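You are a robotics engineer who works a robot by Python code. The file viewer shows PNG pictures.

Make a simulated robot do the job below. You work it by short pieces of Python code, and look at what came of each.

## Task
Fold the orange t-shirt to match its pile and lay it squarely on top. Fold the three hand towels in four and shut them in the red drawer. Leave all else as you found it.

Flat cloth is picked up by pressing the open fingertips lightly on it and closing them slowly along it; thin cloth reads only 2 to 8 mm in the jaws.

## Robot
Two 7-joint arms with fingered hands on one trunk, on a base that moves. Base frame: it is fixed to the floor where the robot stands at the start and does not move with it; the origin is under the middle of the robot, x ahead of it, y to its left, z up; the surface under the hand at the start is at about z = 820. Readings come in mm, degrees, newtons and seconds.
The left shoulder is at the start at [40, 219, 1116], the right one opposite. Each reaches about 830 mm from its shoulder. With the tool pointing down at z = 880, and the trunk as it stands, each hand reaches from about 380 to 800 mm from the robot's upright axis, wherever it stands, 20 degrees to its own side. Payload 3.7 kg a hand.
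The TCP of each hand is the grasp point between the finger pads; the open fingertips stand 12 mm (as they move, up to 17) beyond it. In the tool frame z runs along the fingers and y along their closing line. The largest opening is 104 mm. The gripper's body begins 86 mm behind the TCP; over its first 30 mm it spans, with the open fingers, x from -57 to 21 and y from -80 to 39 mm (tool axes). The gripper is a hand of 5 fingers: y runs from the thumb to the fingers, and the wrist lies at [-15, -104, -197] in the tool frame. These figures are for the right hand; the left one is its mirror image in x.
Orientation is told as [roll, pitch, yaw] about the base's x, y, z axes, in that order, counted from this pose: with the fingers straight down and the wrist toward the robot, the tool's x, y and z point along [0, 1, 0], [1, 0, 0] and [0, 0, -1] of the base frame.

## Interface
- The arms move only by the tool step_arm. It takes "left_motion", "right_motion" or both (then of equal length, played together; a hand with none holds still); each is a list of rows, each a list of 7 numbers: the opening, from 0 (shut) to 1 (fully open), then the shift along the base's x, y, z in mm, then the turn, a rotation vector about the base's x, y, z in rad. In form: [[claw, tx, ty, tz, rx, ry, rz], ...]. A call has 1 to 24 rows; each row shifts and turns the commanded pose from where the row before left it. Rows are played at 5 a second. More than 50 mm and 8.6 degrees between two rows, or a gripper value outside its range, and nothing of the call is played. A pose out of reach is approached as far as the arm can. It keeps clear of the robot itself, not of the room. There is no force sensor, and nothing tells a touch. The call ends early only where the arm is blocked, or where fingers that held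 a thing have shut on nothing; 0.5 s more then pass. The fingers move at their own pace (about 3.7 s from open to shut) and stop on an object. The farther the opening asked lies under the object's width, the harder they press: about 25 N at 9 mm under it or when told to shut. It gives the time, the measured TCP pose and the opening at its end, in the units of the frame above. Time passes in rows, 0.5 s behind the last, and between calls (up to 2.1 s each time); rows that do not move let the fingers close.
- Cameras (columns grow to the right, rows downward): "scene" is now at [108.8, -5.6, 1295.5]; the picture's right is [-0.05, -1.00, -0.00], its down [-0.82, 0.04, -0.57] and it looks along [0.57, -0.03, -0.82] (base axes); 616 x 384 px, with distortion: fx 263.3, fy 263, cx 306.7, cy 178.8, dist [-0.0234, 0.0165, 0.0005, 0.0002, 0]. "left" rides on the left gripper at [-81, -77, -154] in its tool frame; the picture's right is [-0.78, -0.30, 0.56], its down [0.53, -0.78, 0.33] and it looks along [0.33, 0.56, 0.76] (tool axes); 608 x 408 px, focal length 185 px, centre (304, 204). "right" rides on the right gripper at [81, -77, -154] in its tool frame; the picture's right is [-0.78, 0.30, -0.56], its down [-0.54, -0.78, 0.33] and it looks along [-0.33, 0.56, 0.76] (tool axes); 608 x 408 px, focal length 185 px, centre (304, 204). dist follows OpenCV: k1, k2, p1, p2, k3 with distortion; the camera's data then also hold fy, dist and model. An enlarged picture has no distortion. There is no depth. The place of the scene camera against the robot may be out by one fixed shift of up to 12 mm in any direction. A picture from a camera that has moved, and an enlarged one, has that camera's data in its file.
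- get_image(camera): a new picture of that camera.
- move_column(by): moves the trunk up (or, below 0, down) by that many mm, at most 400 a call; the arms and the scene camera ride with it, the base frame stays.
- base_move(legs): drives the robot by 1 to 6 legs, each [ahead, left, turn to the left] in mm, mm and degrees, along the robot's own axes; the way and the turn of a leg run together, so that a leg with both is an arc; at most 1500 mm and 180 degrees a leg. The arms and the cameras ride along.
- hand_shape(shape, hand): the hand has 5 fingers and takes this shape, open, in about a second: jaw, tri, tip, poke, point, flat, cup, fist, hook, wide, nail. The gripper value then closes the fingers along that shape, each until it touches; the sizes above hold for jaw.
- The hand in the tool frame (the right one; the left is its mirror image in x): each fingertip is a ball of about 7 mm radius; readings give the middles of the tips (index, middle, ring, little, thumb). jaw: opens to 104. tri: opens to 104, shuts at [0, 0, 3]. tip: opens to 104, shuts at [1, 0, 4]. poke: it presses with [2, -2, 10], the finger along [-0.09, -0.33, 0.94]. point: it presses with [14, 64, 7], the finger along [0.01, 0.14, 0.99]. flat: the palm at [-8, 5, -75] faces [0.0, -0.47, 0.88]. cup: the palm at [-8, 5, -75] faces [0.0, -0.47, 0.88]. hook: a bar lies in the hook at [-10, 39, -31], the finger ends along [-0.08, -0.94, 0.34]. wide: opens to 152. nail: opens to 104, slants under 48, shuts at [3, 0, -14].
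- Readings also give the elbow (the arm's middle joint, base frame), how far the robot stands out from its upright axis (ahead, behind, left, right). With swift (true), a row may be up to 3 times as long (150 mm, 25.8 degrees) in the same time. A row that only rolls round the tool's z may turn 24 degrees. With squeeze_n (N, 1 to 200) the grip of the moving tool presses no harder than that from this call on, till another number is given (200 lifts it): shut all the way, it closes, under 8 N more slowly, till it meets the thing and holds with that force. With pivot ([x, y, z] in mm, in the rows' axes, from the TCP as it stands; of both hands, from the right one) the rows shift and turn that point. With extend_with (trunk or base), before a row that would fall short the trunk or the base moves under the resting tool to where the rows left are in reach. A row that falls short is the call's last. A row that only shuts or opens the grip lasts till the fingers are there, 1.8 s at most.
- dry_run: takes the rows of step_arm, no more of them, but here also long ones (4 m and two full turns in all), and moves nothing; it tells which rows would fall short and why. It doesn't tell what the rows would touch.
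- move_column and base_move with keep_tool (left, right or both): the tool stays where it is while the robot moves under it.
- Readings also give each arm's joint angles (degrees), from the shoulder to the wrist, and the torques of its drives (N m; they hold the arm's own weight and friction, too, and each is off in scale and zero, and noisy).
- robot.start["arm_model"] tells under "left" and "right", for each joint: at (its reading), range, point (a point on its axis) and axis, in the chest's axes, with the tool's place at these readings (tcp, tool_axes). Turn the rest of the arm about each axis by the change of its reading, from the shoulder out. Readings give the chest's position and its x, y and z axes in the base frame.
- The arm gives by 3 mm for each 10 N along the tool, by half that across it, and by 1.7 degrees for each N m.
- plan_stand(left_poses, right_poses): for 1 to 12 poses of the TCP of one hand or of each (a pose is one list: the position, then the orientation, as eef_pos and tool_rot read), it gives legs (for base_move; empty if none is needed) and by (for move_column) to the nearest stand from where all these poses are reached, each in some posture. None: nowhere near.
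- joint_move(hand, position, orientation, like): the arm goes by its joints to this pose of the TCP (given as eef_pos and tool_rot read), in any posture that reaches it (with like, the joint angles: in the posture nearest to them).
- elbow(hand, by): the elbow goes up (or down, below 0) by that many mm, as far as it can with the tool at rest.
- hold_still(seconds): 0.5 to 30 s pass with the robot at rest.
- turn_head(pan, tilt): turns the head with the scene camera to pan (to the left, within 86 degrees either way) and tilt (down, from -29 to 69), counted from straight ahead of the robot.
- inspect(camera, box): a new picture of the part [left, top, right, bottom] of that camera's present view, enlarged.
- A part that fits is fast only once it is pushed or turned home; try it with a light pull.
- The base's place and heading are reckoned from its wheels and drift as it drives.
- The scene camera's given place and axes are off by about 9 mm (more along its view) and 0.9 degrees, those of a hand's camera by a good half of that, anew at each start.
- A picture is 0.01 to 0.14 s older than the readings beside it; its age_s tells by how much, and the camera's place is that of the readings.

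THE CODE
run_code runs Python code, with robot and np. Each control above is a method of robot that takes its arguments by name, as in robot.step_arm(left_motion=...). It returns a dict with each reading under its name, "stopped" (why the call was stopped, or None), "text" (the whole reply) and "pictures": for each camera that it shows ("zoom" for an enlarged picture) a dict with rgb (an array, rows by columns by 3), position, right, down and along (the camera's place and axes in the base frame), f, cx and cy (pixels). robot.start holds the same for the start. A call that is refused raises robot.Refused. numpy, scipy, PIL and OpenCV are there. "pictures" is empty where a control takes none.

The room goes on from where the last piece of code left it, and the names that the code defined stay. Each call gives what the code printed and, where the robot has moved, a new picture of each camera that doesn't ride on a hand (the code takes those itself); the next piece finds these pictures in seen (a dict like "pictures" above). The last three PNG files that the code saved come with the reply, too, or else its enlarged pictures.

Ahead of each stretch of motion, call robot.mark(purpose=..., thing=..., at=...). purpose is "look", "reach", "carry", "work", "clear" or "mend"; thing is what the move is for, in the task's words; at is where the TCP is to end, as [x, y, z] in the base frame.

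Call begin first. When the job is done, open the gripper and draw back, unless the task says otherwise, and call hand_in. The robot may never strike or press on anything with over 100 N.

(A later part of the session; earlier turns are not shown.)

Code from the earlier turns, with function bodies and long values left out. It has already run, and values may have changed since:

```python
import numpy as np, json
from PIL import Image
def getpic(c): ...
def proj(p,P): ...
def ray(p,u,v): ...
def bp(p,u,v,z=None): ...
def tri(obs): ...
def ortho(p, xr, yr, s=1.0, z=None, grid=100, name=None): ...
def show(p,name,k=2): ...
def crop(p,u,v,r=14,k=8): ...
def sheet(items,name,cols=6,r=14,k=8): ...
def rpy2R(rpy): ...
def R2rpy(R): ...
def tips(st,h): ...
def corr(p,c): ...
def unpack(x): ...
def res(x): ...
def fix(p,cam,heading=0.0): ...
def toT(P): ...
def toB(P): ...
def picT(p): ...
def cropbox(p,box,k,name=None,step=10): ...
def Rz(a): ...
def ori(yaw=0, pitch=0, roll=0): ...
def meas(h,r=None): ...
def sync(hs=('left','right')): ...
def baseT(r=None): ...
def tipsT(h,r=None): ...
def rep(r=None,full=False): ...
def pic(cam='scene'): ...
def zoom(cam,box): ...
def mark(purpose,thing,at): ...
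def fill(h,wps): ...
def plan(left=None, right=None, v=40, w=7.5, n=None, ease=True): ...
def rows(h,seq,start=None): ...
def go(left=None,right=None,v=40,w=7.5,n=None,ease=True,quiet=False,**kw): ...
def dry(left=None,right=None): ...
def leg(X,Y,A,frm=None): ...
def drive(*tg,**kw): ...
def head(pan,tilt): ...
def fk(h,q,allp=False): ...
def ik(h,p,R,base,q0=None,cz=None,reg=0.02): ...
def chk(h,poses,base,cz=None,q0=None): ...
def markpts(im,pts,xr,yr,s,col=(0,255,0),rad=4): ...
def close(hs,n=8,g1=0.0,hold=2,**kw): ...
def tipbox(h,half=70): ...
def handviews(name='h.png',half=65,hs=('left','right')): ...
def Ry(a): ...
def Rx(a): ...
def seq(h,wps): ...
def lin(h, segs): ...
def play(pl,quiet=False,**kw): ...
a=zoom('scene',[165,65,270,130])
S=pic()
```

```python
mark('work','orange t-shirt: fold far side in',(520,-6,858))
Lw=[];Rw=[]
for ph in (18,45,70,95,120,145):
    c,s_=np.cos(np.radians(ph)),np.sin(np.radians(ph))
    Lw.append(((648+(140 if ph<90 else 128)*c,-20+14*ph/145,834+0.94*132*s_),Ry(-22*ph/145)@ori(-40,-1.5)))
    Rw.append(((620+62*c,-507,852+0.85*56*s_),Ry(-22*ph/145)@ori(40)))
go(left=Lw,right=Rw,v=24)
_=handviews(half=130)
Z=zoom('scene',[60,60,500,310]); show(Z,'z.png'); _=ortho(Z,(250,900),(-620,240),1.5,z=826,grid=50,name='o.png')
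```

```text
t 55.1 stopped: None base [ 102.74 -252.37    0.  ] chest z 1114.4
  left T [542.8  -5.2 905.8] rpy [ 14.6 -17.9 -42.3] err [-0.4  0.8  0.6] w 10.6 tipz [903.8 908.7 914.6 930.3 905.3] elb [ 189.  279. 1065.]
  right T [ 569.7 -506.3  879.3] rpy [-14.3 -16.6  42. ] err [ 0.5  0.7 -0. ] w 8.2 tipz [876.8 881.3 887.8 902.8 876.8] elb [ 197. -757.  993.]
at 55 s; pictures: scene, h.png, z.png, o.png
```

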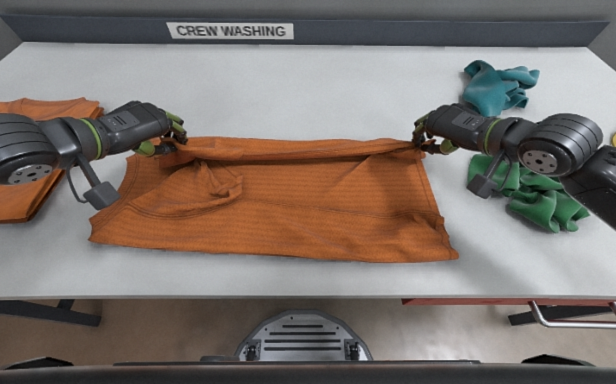

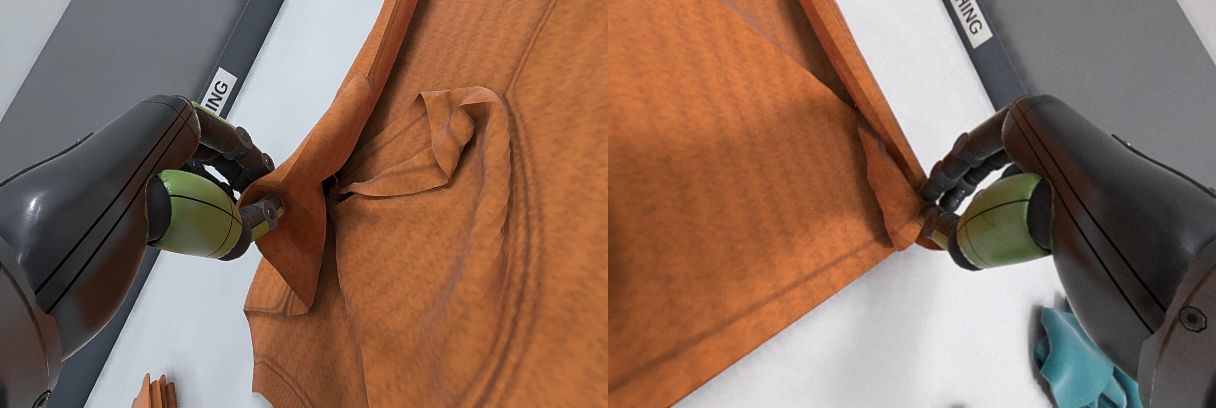

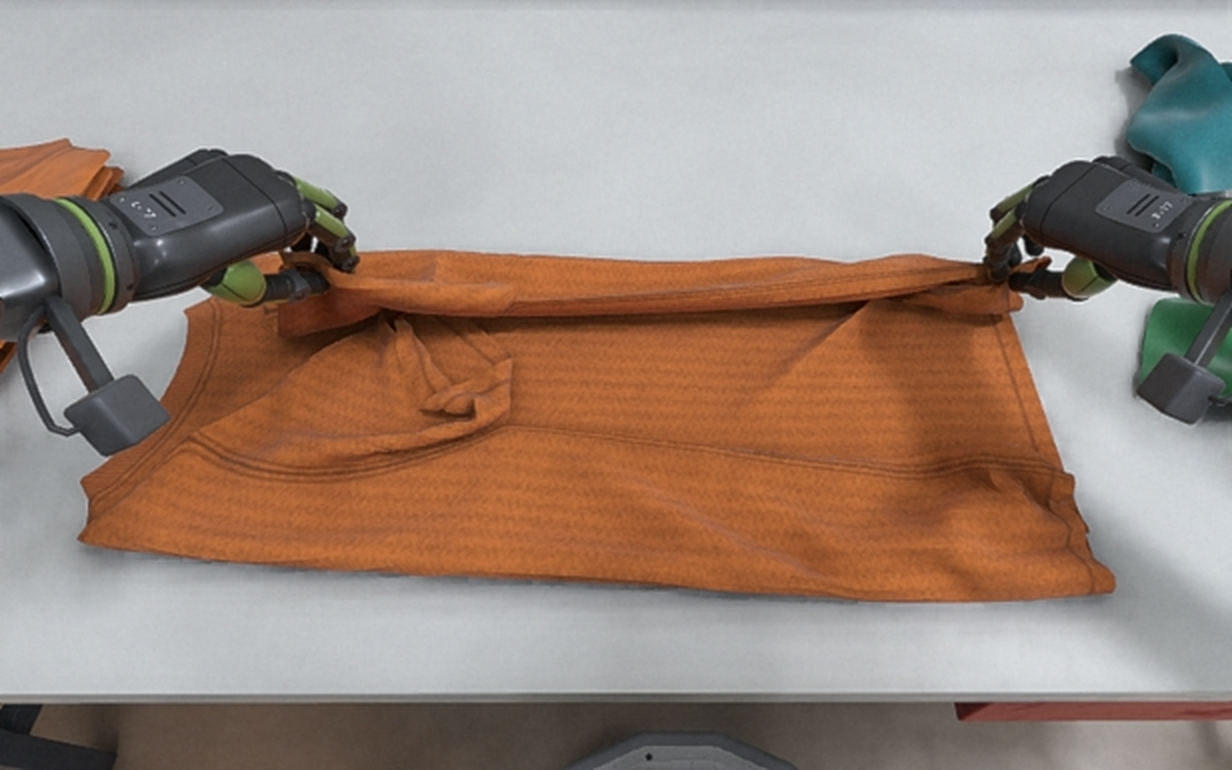

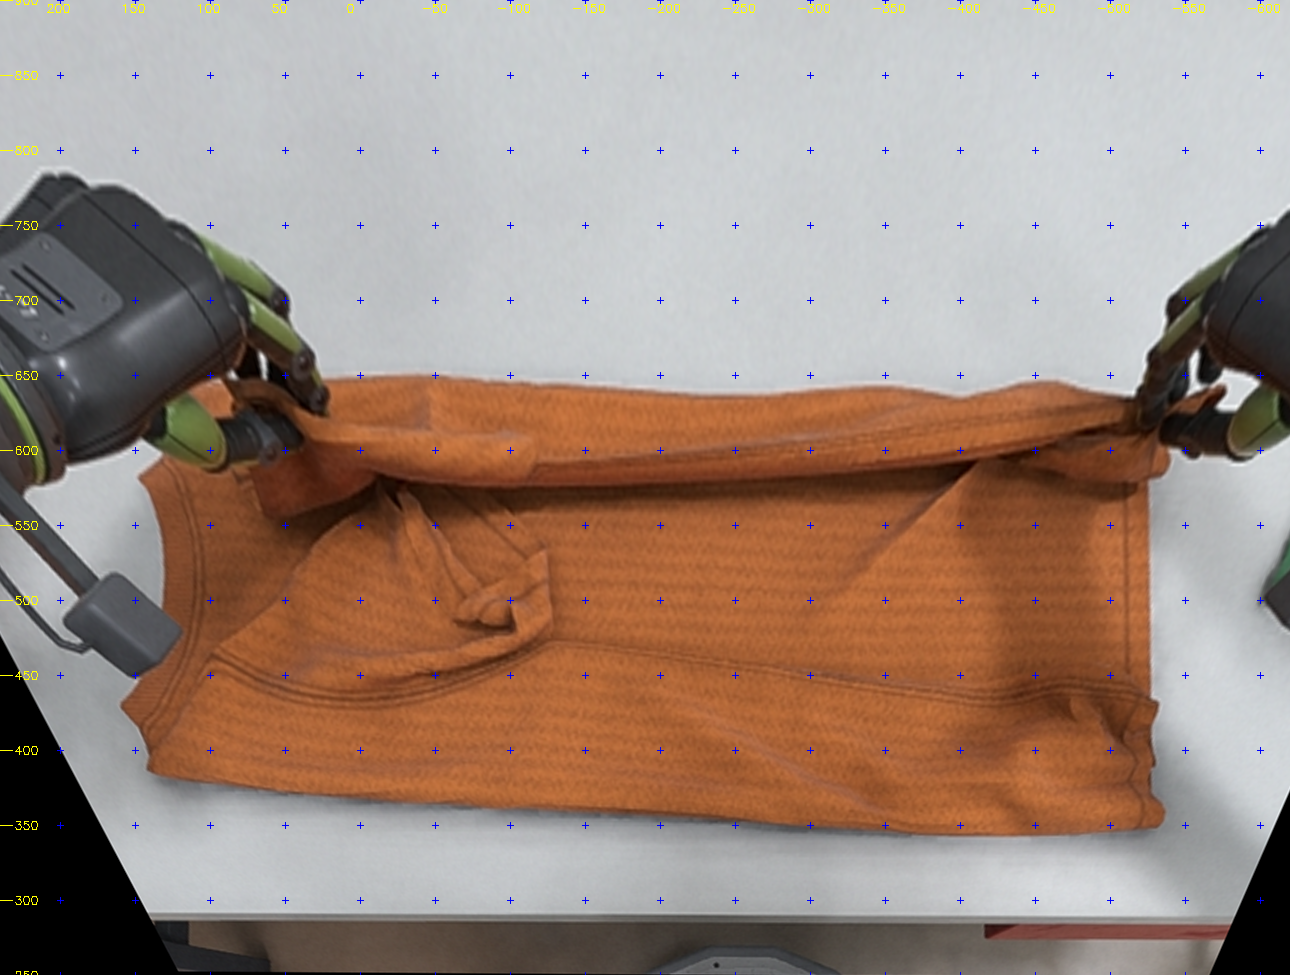

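```python
go(left=[((522,-4,884),),((505,-3,860),)],right=[((548,-509,866),),((527,-511,850),)],v=18)
_=handviews(half=130)
Z=zoom('scene',[60,60,500,310]); _=ortho(Z,(250,900),(-620,240),1.5,z=828,grid=50,name='o.png')
```

```text
t 56.5 stopped: None base [ 102.74 -252.37    0.  ] chest z 1114.4
  left T [505.   -3.1 860.9] rpy [ 14.5 -18.1 -42.2] err [-0.  -0.1  0.9] w 10.6 tipz [859.  863.8 869.7 885.4 860.4] elb [ 168.  285. 1088.]
  right T [ 527.  -509.9  850. ] rpy [-14.3 -16.7  42.1] err [0.  1.1 0. ] w 8.2 tipz [847.6 852.  858.5 873.5 847.5] elb [ 159. -772. 1020.]
at 57 s; pictures: scene, h.png, o.png
```

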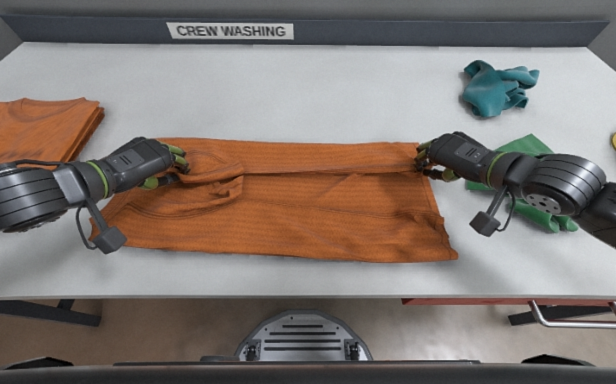

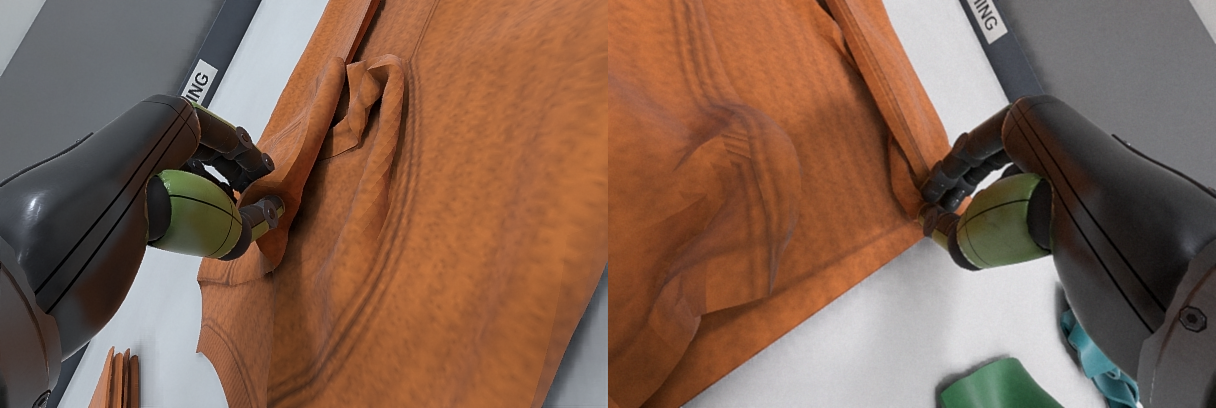

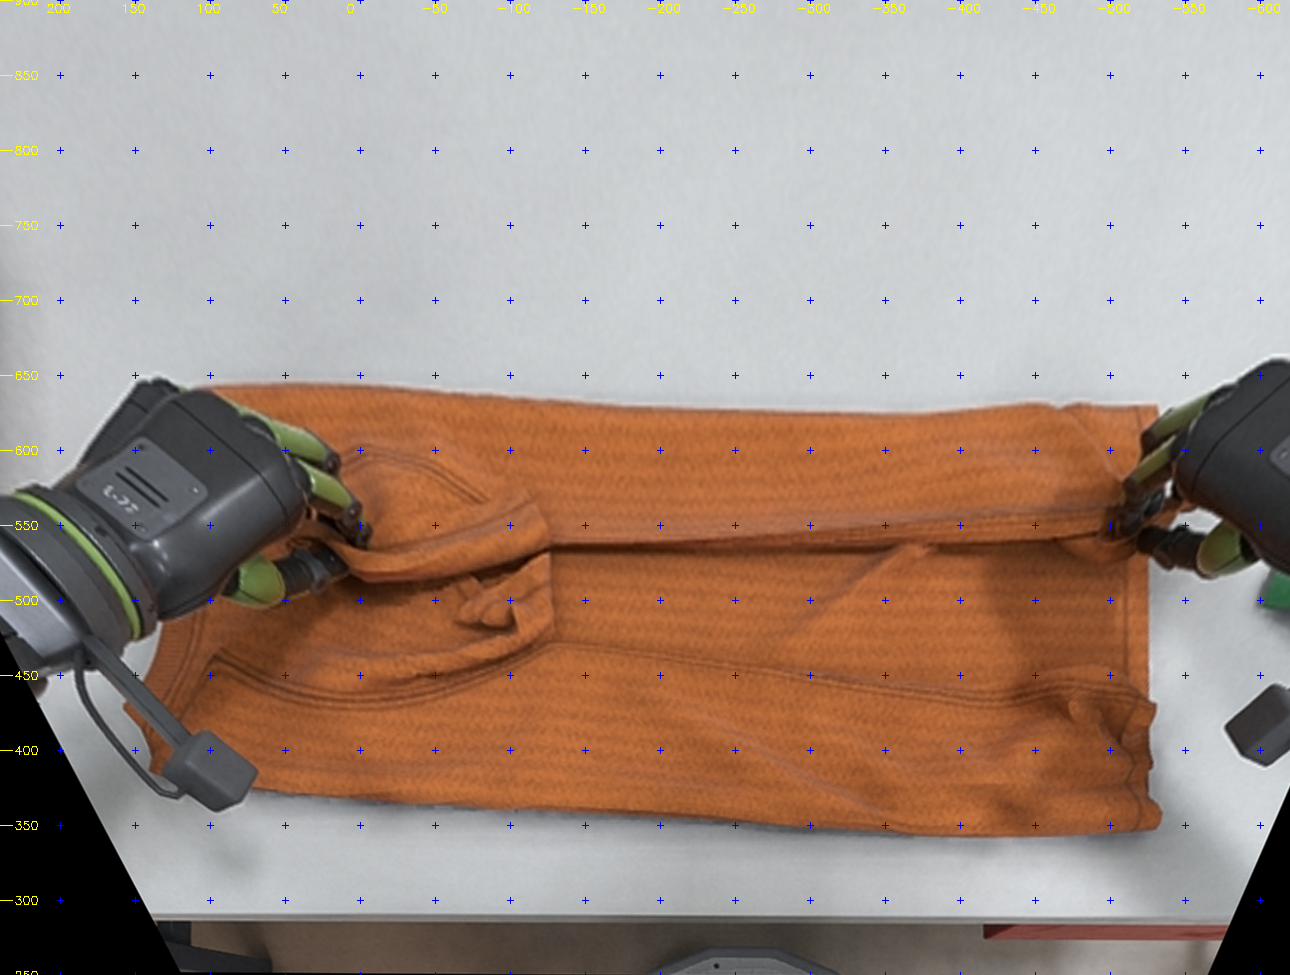

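```python
mark('clear','orange t-shirt',(470,30,960))
play({'left':lin('left',[((488,9,868),Ry(-14)@ori(-40),0.3,5),((474,18,890),Ry(-8)@ori(-40),0.4,2),((470,50,960),ori(-40),0.45,3)]),
      'right':lin('right',[((511,-523,857),Ry(-14)@ori(40),0.3,5),((500,-530,885),Ry(-8)@ori(40),0.4,2),((480,-520,960),ori(40),0.45,3)])})
_=handviews(half=130)
Z=zoom('scene',[60,60,500,310]); show(Z,'z.png'); _=ortho(Z,(250,900),(-620,240),1.5,z=828,grid=50,name='o.png')
```

```text
t 59.6 stopped: None base [ 102.74 -252.37    0.  ] chest z 1114.3
  left T [470.6  50.3 959.5] rpy [ -0.1   0.1 -39.9] err [ 0.6  0.3 -0.5] w 45.5 tipz [954.6 955.6 959.1 971.4 956.5] elb [ 155.  287. 1132.]
  right T [ 480.1 -519.6  960.1] rpy [-0.  -0.2 40.1] err [0.1 0.4 0.1] w 47.0 tipz [955.9 956.7 960.  971.6 956.3] elb [ 198. -775. 1055.]
at 60 s; pictures: scene, h.png, z.png, o.png
```

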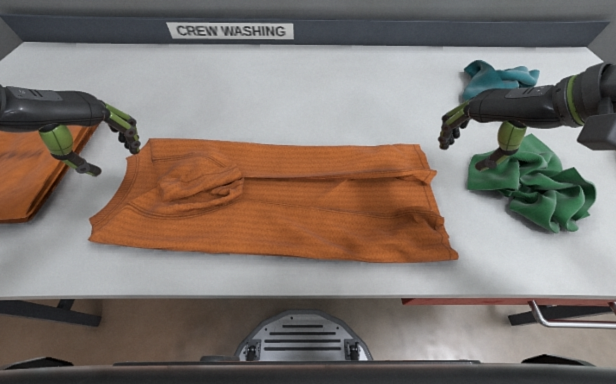

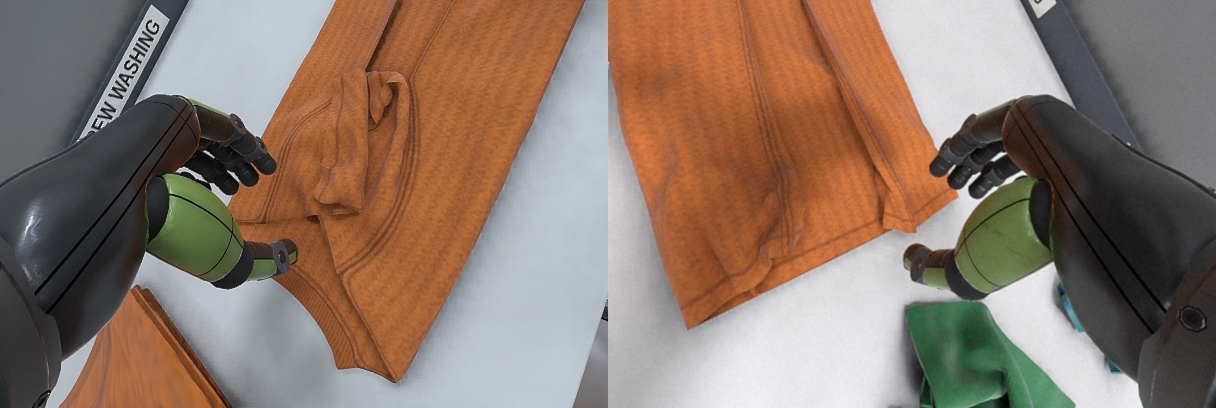

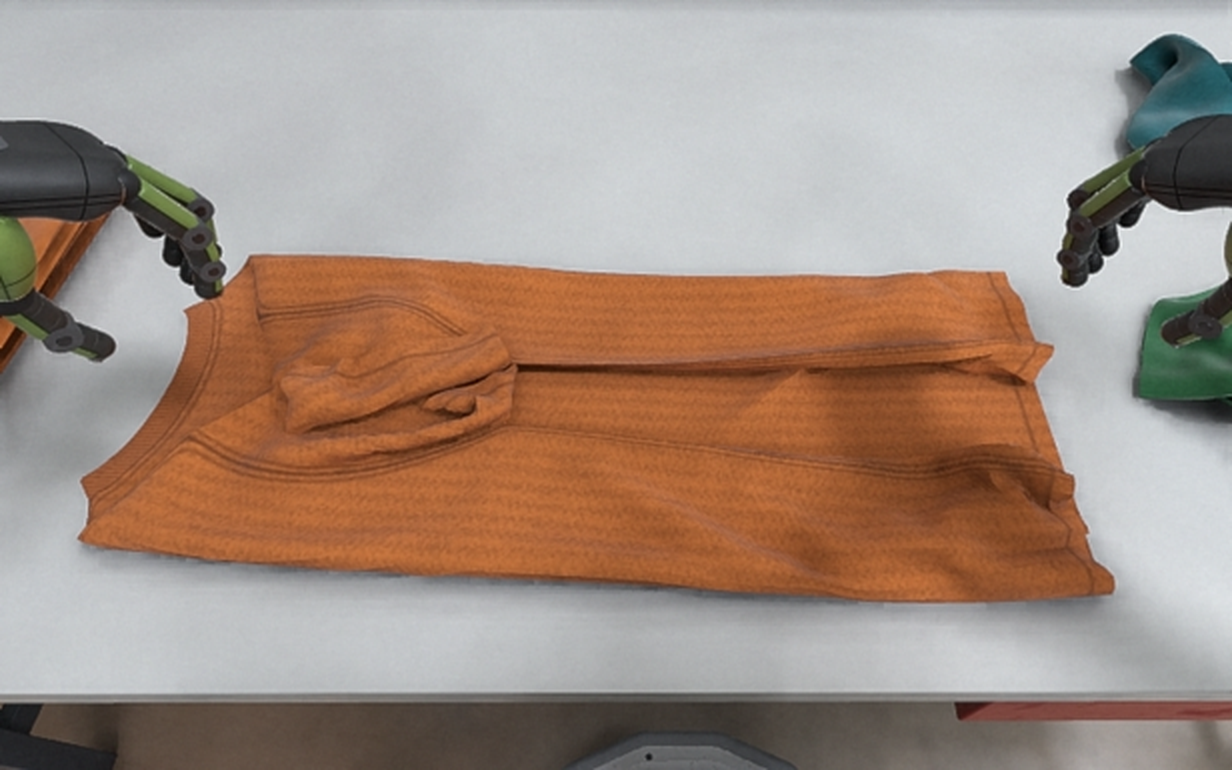

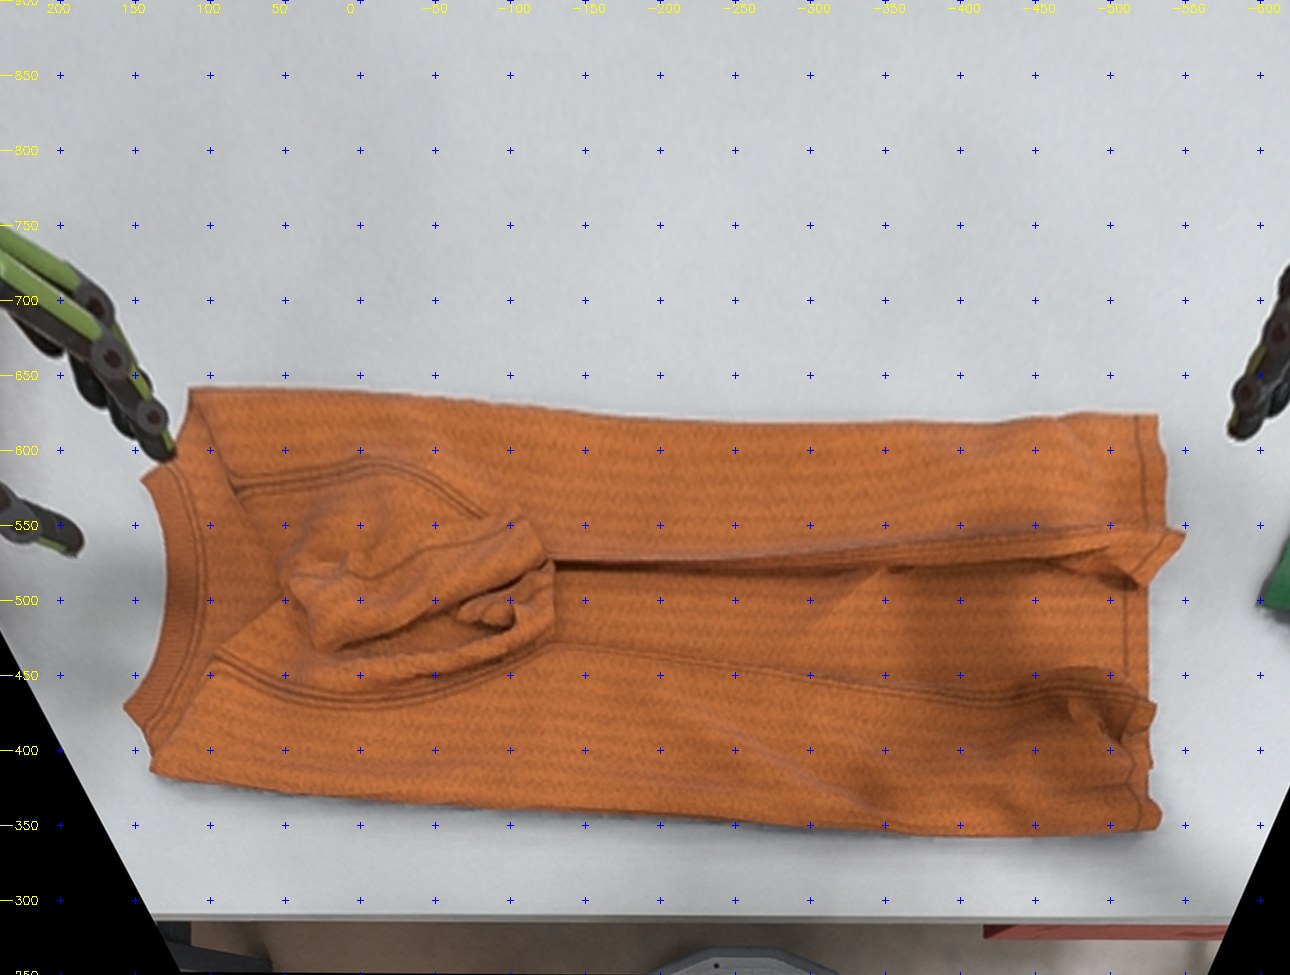

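```python
b=(10,-120,0)
ql=chk('left',[((614,93,832),ori(-45)),((612,0,1030),ori(-45)),((610,-55,1120),Rx(20)@ori(-45))],b)
qr=chk('right',[((404,114,832),ori(45)),((400,20,1030),ori(45)),((395,-45,1120),Rx(20)@ori(45))],b)
b=(10,-420,0)
chk('left',[((605,-355,1120),Rx(20)@ori(-45)),((602,-500,870),Rx(30)@ori(-45))],b,q0=ql)
chk('right',[((388,-345,1120),Rx(20)@ori(45)),((375,-500,870),Rx(30)@ori(45))],b,q0=qr)
print(Rx(30)@ori(0)[:,2])
```

```text
left [614  93 832] err 0.0 [ 59.  38. -52.  74.  75. -64. -22.] elb [277. 284. 993.]
   left [ 612    0 1030] err 0.0 [ 82.  28. -53.  74.  75. -83.  -5.] elb [ 335.  233. 1087.]
   left [ 610  -55 1120] err 0.0 [101.   8. -62.  54.  69. -97.  -7.] elb [ 356.  128. 1187.]
   right [404 114 832] err 0.0 [ 51. -14. -68.  85.  24. -82.  35.] elb [ 288. -242.  930.]
   right [ 400   20 1030] err 0.0 [  69.  -10.  -48.  103.   43. -110.   35.] elb [ 341. -267. 1015.]
   right [ 395  -45 1120] err 0.0 [  67.   -4.  -27.  117.   52. -111.   37.] elb [ 345. -308. 1007.]
   left [ 605 -355 1120] err 0.0 [101.   9. -62.  56.  69. -98.  -6.] elb [ 356. -168. 1186.]
   left [ 602 -500  870] err 0.0 [ 82. -15. -79.  40.  53. -79.   3.] elb [ 347. -301. 1076.]
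   right [ 388 -345 1120] err 0.0 [  67.   -4.  -27.  118.   52. -111.   38.] elb [ 345. -606. 1007.]
   right [ 375 -500  870] err 0.0 [  4.  11.   2. 132.  60. -88. -11.] elb [  89. -700.  806.]
[ 0.    0.5  -0.87]
at 60 s; pictures: none, as the robot has not moved
```

```python
mark('reach','orange t-shirt: shoulder corners',(614,93,850))
drive((10,-115,0))
go(left=[((540,130,930),ori(-43),0.43),((614,93,853),ori(-45,-1),0.42)],right=[((400,0,935),ori(44),0.43),((404,114,853),ori(45),0.42)],v=44)
L=pic('left');R=pic('right')
b=markpts(ortho(L,(520,720),(0,200),3,z=826,grid=50),tipsT('left'),(520,720),(0,200),3,rad=20)
c=markpts(ortho(R,(320,520),(0,200),3,z=826,grid=50),tipsT('right'),(320,520),(0,200),3,rad=20)
Image.fromarray(np.hstack([b,c])).save('o2.png')
```

```text
t 61.5 stopped: None base [  11.1  -114.08   -0.2 ] chest z 1114.3
  left T [379.  189.  959.5] rpy [ -0.1   0.  -40. ] err [0. 0. 0.] w 45.5 tipz [954.6 955.7 959.2 971.4 956.4] elb [  63.  425. 1132.]
  right T [ 387.2 -380.6  960.7] rpy [-0.  -0.2 40.1] err [0. 0. 0.] w 47.0 tipz [956.5 957.3 960.6 972.2 956.9] elb [ 106. -638. 1055.]
t 65.2 stopped: None base [  11.1  -114.08   -0.2 ] chest z 1113.8
  left T [614.2  92.3 853.3] rpy [  0.1  -0.9 -44.9] err [ 0.2 -0.7  0.3] w 44.6 tipz [849.6 850.2 853.5 865.5 850.2] elb [281. 281. 980.]
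  right T [404.6 114.  852.3] rpy [ 0.2  0.  44.8] err [ 0.6  0.  -0.7] w 45.4 tipz [848.2 847.8 852.3 864.1 849.6] elb [ 349. -265. 1033.]
at 65 s; pictures: scene, o2.png
```

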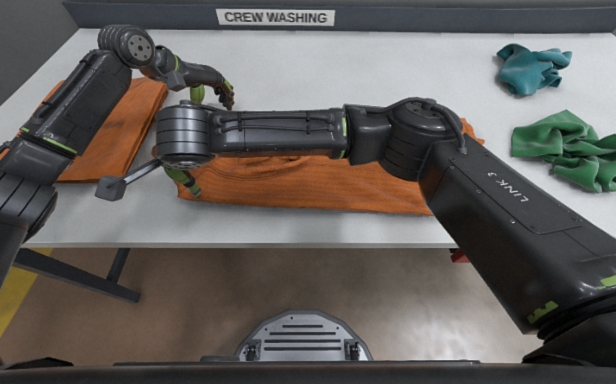

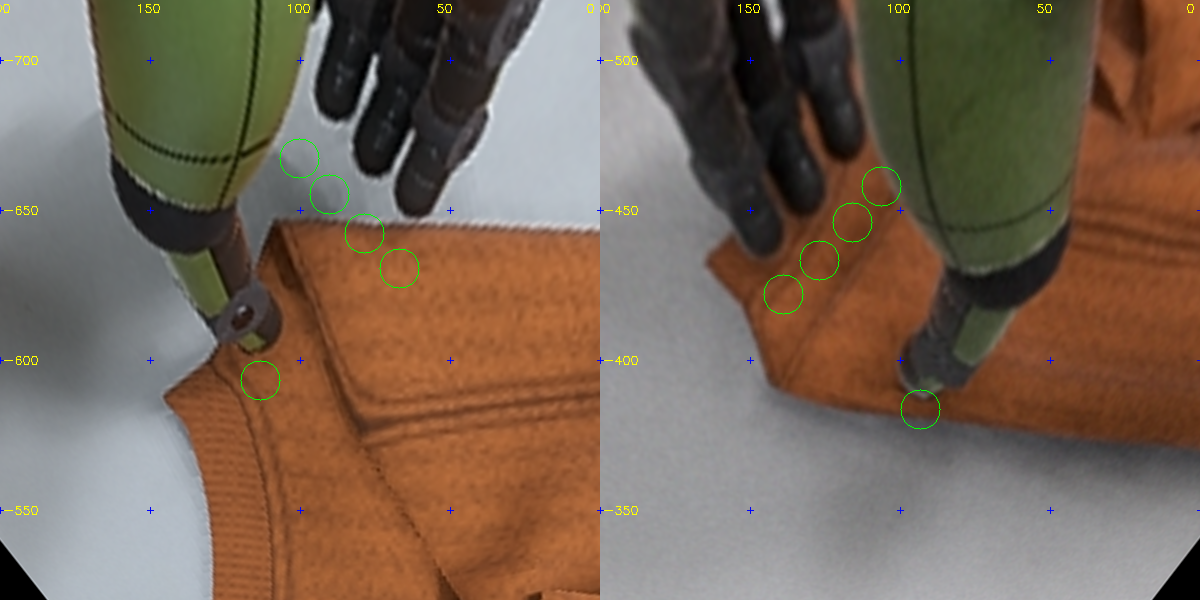

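```python
sync()
go(left=[((614,91,832),)],right=[((409,114,831),ori(45,-1))],n=3,quiet=True); rep(full=True)
```

```text
t 66.3 stopped: None base [  11.1  -114.08   -0.2 ] chest z 1114.1
  left T [614.3  90.6 834.1] rpy [  0.1  -1.1 -45. ] err [ 0.3 -0.4  2.1] w 44.5 tipz [830.5 831.1 834.4 846.4 830.9] elb [278. 279. 972.]
    q [54.5, 35.3, -42.7, 75.6, 68.9, -68.2, -21.9] tq [14.25, 2.97, 4.57, 2.3, -0.03, 0.57, -0.03] tips [[-6.2, 29.5, 4.2], [10.4, 29.5, 3.6], [27.7, 30.4, 0.3], [43.2, 32.2, -11.6], [0.0, -29.7, 2.6]]
  right T [408.2 113.5 833.8] rpy [-0.1 -0.8 45.3] err [-0.8 -0.5  2.8] w 45.5 tipz [830.1 829.7 834.4 846.3 830.3] elb [ 347. -268. 1022.]
    q [72.7, -8.1, -88.8, 87.5, 42.7, -68.9, 54.4] tq [13.23, -2.46, 4.41, 1.33, -0.29, 0.24, -0.08] tips [[5.4, 29.8, 4.1], [-11.1, 29.5, 4.5], [-27.8, 30.6, -0.1], [-43.0, 32.3, -12.0], [-0.7, -30.0, 3.1]]
at 66 s; pictures: scene
```

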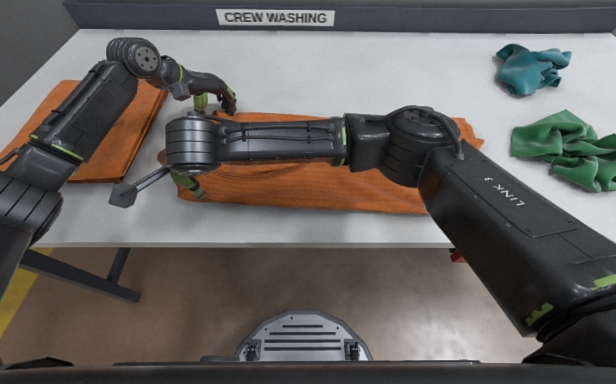

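```python
mark('work','orange t-shirt: pinch shoulders',(602,91,832))
play({'left':lin('left',[((602,91,831.5),None,0.0,10),(None,None,0.0,3)]),'right':lin('right',[((421,114,830.5),None,0.0,10),(None,None,0.0,3)])},quiet=True,squeeze_n=15); rep(full=True)
_=handviews(half=50)
```

```text
t 69.3 stopped: None base [  11.1  -114.08   -0.2 ] chest z 1114.1
  left T [603.5  90.7 833.9] rpy [  0.1  -1.2 -44.9] err [ 1.5 -0.3  2.4] w 8.2 tipz [829.8 831.3 832.9 846.5 832.6] elb [270. 286. 969.]
    q [53.0, 36.9, -42.4, 79.2, 68.7, -68.2, -20.0] tq [12.9, 3.39, 4.01, 2.14, -0.04, 0.03, 0.01] tips [[-5.3, 10.8, 4.3], [11.6, 10.4, 2.8], [27.4, 6.3, 1.2], [42.1, 7.9, -12.4], [-2.3, -5.6, 1.2]]
  right T [420.  112.6 831.6] rpy [-0.1 -0.9 45.2] err [-1.  -1.4  1.1] w 7.0 tipz [828.1 830.4 830.6 844.1 831.8] elb [ 347. -269. 1022.]
    q [72.7, -7.9, -88.5, 85.5, 43.1, -67.5, 52.7] tq [13.78, -2.23, 4.84, 1.71, -0.4, 0.23, -0.01] tips [[6.6, 11.1, 3.7], [-11.9, 8.0, 1.3], [-27.9, 6.4, 1.1], [-43.4, 8.7, -12.3], [1.0, -2.5, -0.2]]
at 69 s; pictures: scene, h.png
```

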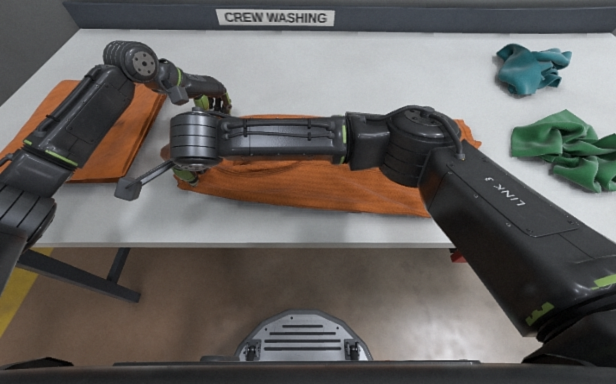

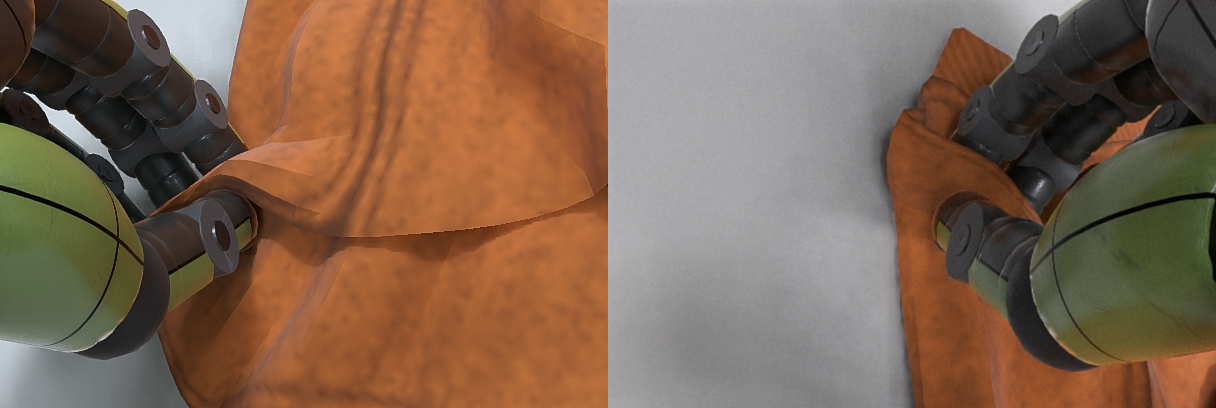

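```python
mark('work','orange t-shirt: fold collar end onto the hem',(590,-500,865))
go(left=[((602,88,850),),((602,72,900),Rx(4)@ori(-45,-1))],right=[((421,111,850),),((420,93,900),Rx(4)@ori(45,-1))],v=20)
_=handviews(half=110)
```

```text
t 70.9 stopped: None base [  11.1  -114.08   -0.2 ] chest z 1112.4
  left T [602.5  72.  900.1] rpy [  2.6   1.8 -45.3] err [0.5 0.  0.1] w 7.8 tipz [895.2 897.5 899.9 914.1 898.8] elb [294. 277. 998.]
  right T [419.9  91.5 900.4] rpy [ 2.4 -3.6 45. ] err [-0.1 -1.5  0.4] w 4.2 tipz [897.7 898.2 898.7 910.2 900.5] elb [ 363. -302. 1075.]
at 71 s; pictures: scene, h.png
```

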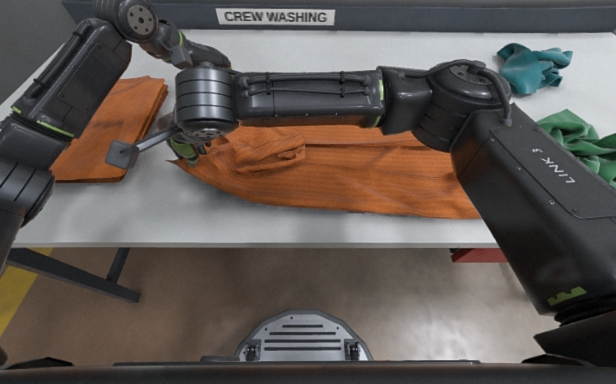

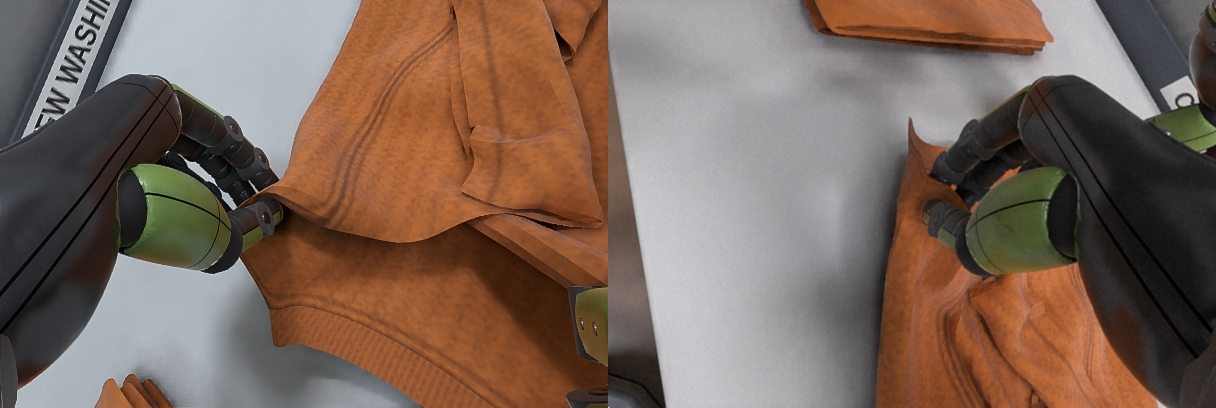

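```python
ok=go(left=[((610,35,985),Rx(10)@ori(-45)),((612,-50,1070),Rx(20)@ori(-45))],right=[((412,52,985),Rx(10)@ori(45)),((405,-42,1070),Rx(20)@ori(45))],v=32,squeeze_n=12)
if ok:
    S=pic(); show(S,'s0.png',1.5)
    drive((4,-410,0))
    _=handviews(half=140)
    S=pic(); show(S,'s.png')
```

```text
t 74.0 stopped: None base [  11.1  -114.08   -0.2 ] chest z 1116.9
  left T [ 612.3  -50.6 1070.5] rpy [ 14.2  13.9 -43.4] err [ 0.3 -0.6  0.5] w 4.7 tipz [1062.8 1067.5 1075.  1091.5 1071. ] elb [ 367.  141. 1139.]
  right T [ 404.1  -43.4 1070.6] rpy [ 14.  -14.   43.3] err [-0.9 -1.4  0.6] w 2.5 tipz [1069.5 1066.9 1064.1 1072.6 1069.2] elb [ 340. -460. 1116.]
t 77.0 stopped: None base [   6.92 -409.9     0.2 ] chest z 1117.0
  left T [ 605.5 -345.4 1070.6] rpy [ 14.3  13.9 -43. ] err [0. 0. 0.] w 4.7 tipz [1062.9 1067.6 1075.1 1091.6 1071.1] elb [ 358. -155. 1139.]
  right T [ 397.6 -339.4 1069.9] rpy [ 14.1 -14.1  43.7] err [0. 0. 0.] w 2.5 tipz [1068.8 1066.2 1063.4 1071.8 1068.5] elb [ 335. -757. 1115.]
at 77 s; pictures: scene, s0.png, h.png, s.png
```

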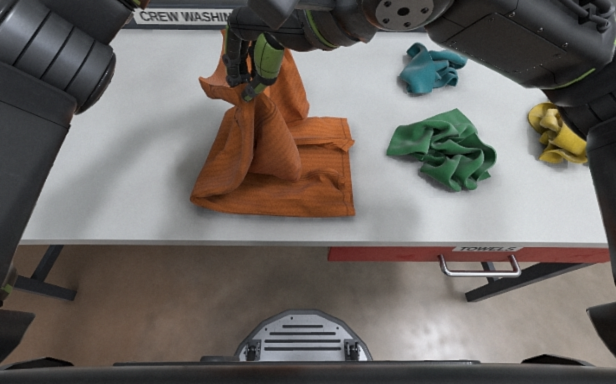

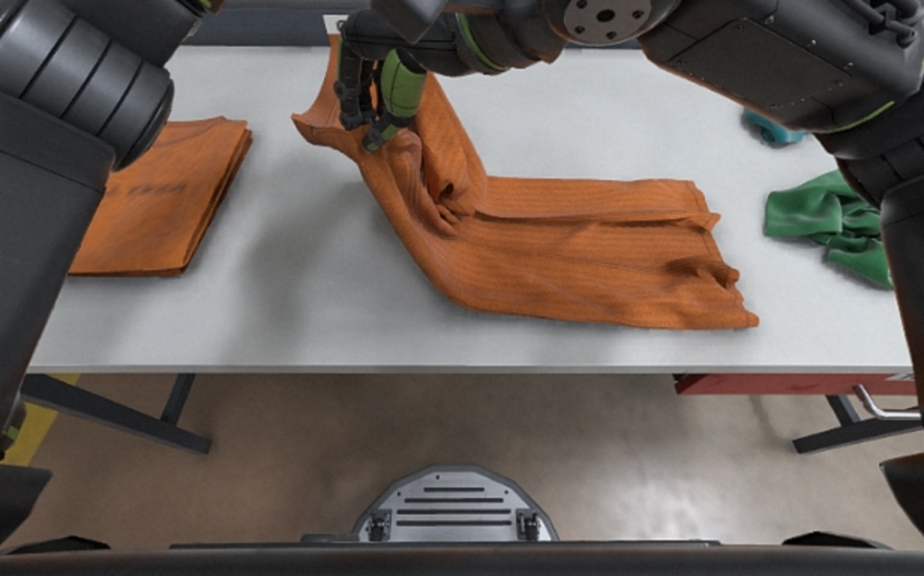

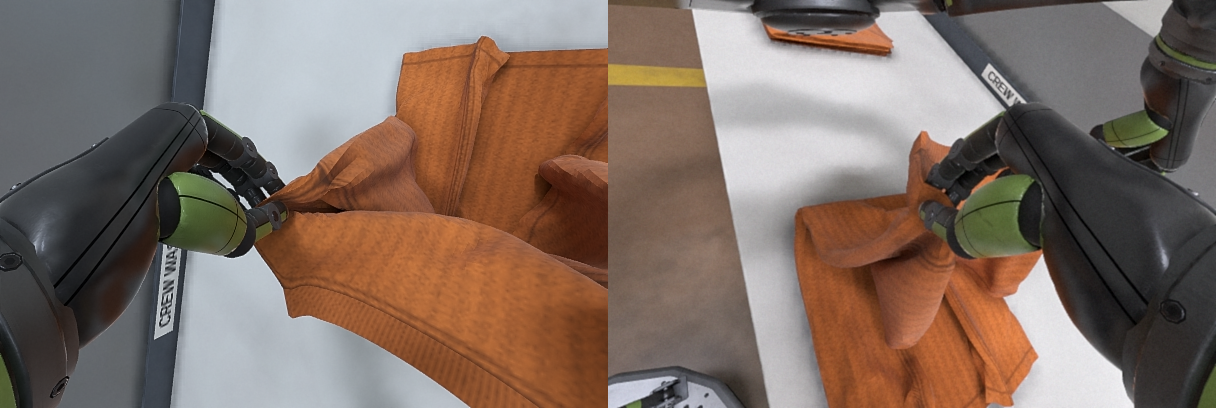

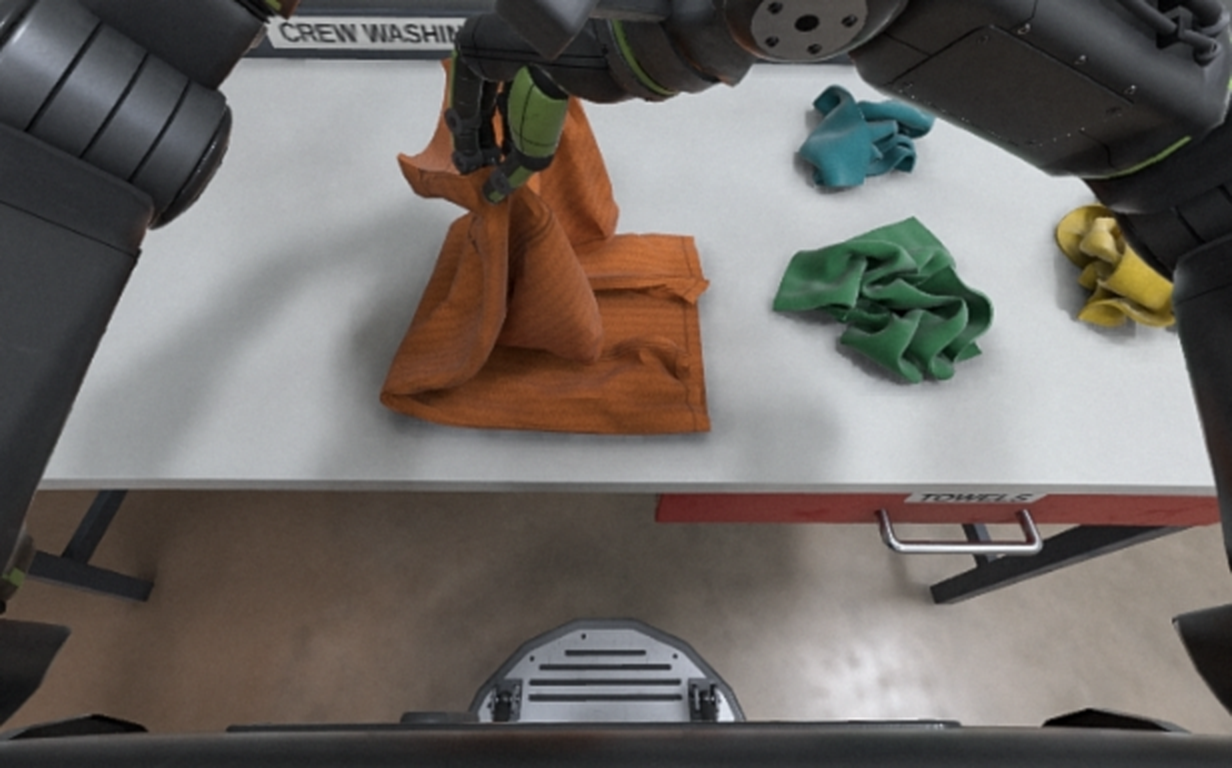

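```python
L=pic('left');R=pic('right');show(L,'l.png');show(R,'r.png')
Z=zoom('scene',[150,20,460,240]); show(Z,'z.png'); 
```

```text
at 78 s; pictures: l.png, r.png, z.png
```

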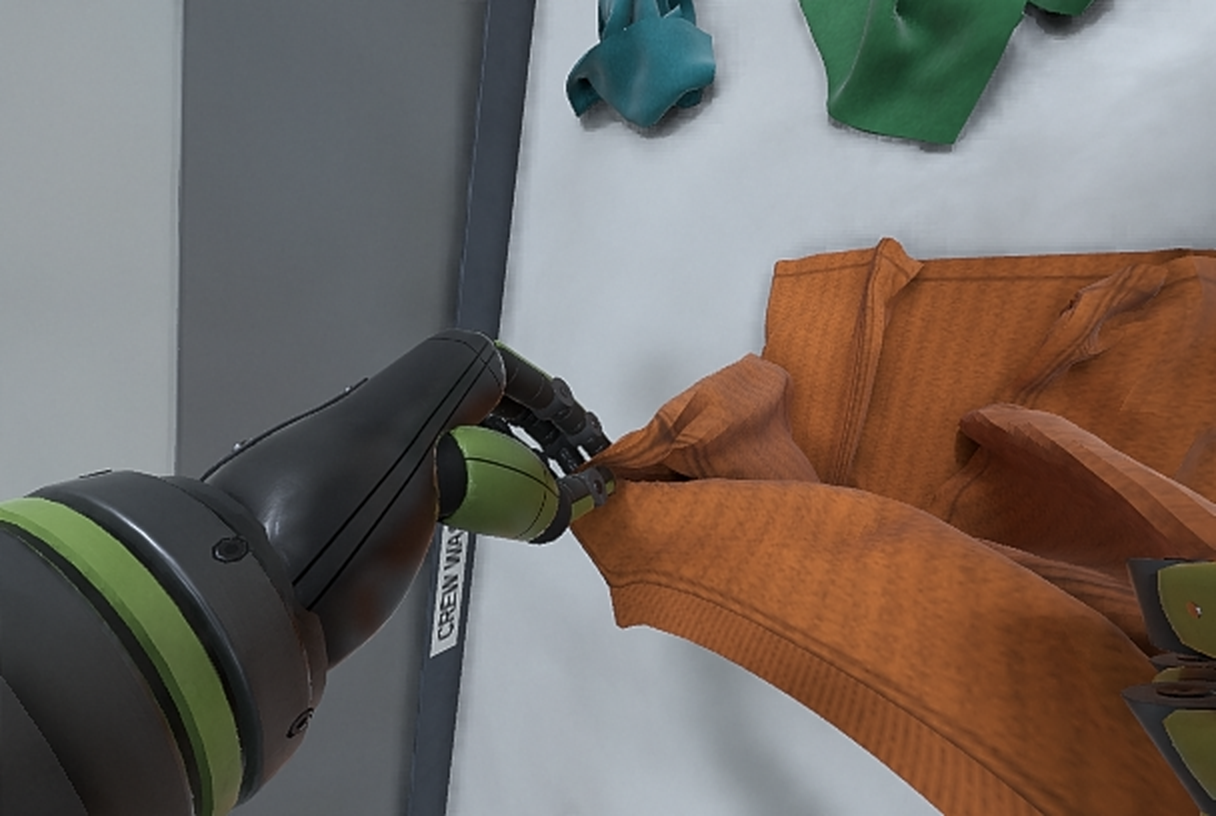

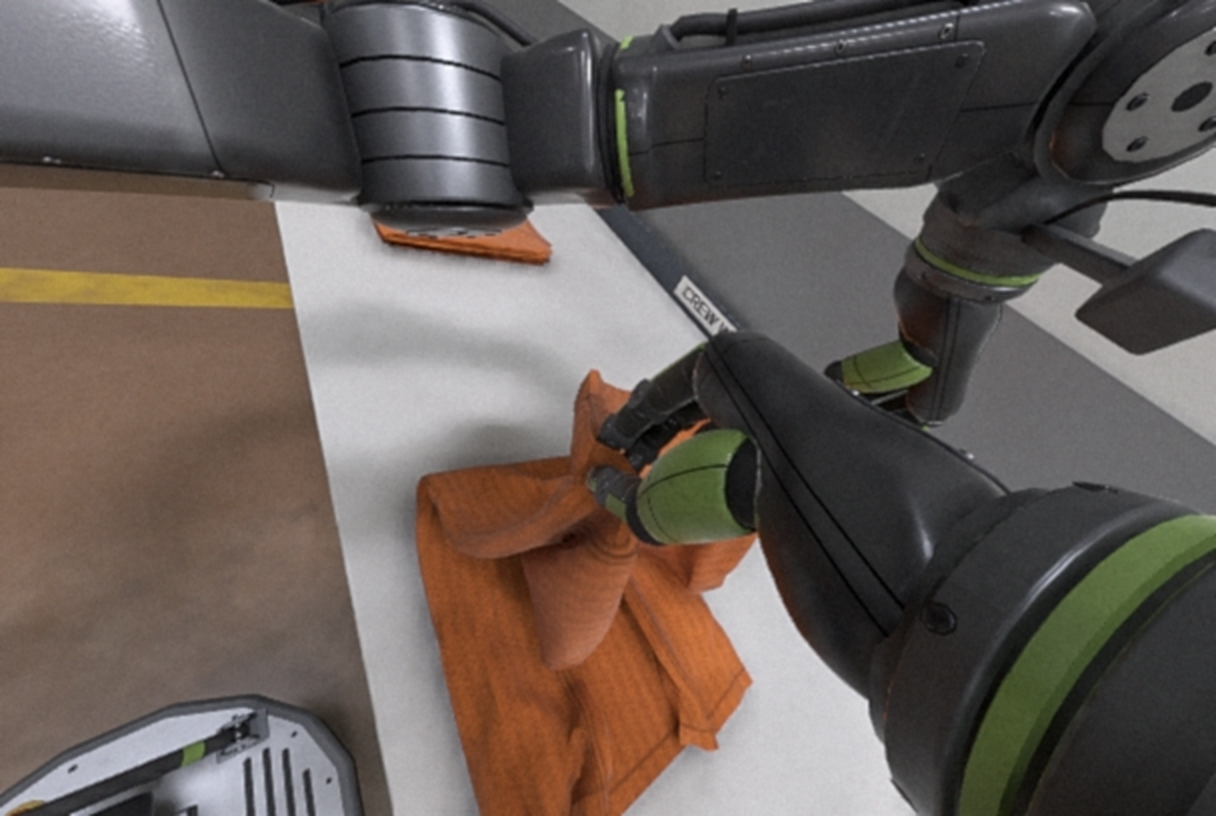

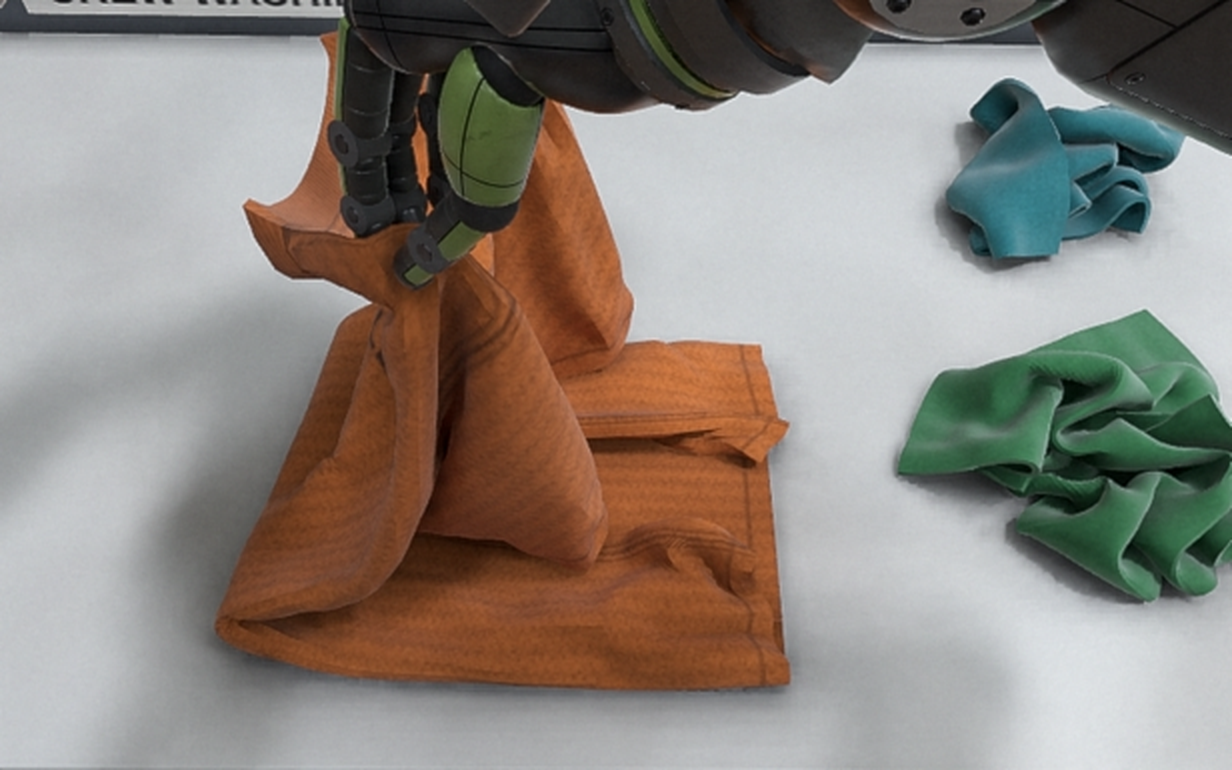

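```python
print('near sleeve',tri([(Z,297,277),(R,281,332),(L,483,210)]))
print('far sleeve',tri([(Z,313,162),(R,358,292),(L,379,180)]))
print('fold corner',tri([(Z,109,314),(R,210,240)]))
print('hem far',tri([(Z,381,173),(R,376,341),(L,388,131)]))
print('collar pt',tri([(Z,122,103),(R,297,185)]))
_=ortho(Z,(250,800),(-640,-80),1.6,z=826,grid=50,name='o.png')
```

```text
near sleeve (array([ 453.19, -402.59,  788.7 ]), [np.float64(2.971324398042879), np.float64(6.473031440287218), np.float64(5.812883756678609)])
far sleeve (array([ 607.  , -425.43,  864.9 ]), [np.float64(5.872864271891852), np.float64(7.16808037480461), np.float64(1.5287482708980462)])
fold corner (array([ 368.35, -191.09,  840.25]), [np.float64(0.6785372870737634), np.float64(0.6785372870737564)])
hem far (array([ 617.91, -525.65,  827.06]), [np.float64(0.6787205062031714), np.float64(1.7683786085042867), np.float64(2.2361160393582713)])
collar pt (array([ 442.07, -260.75, 1062.97]), [np.float64(1.9542086319276095), np.float64(1.954208631927578)])
at 78 s; pictures: o.png
```

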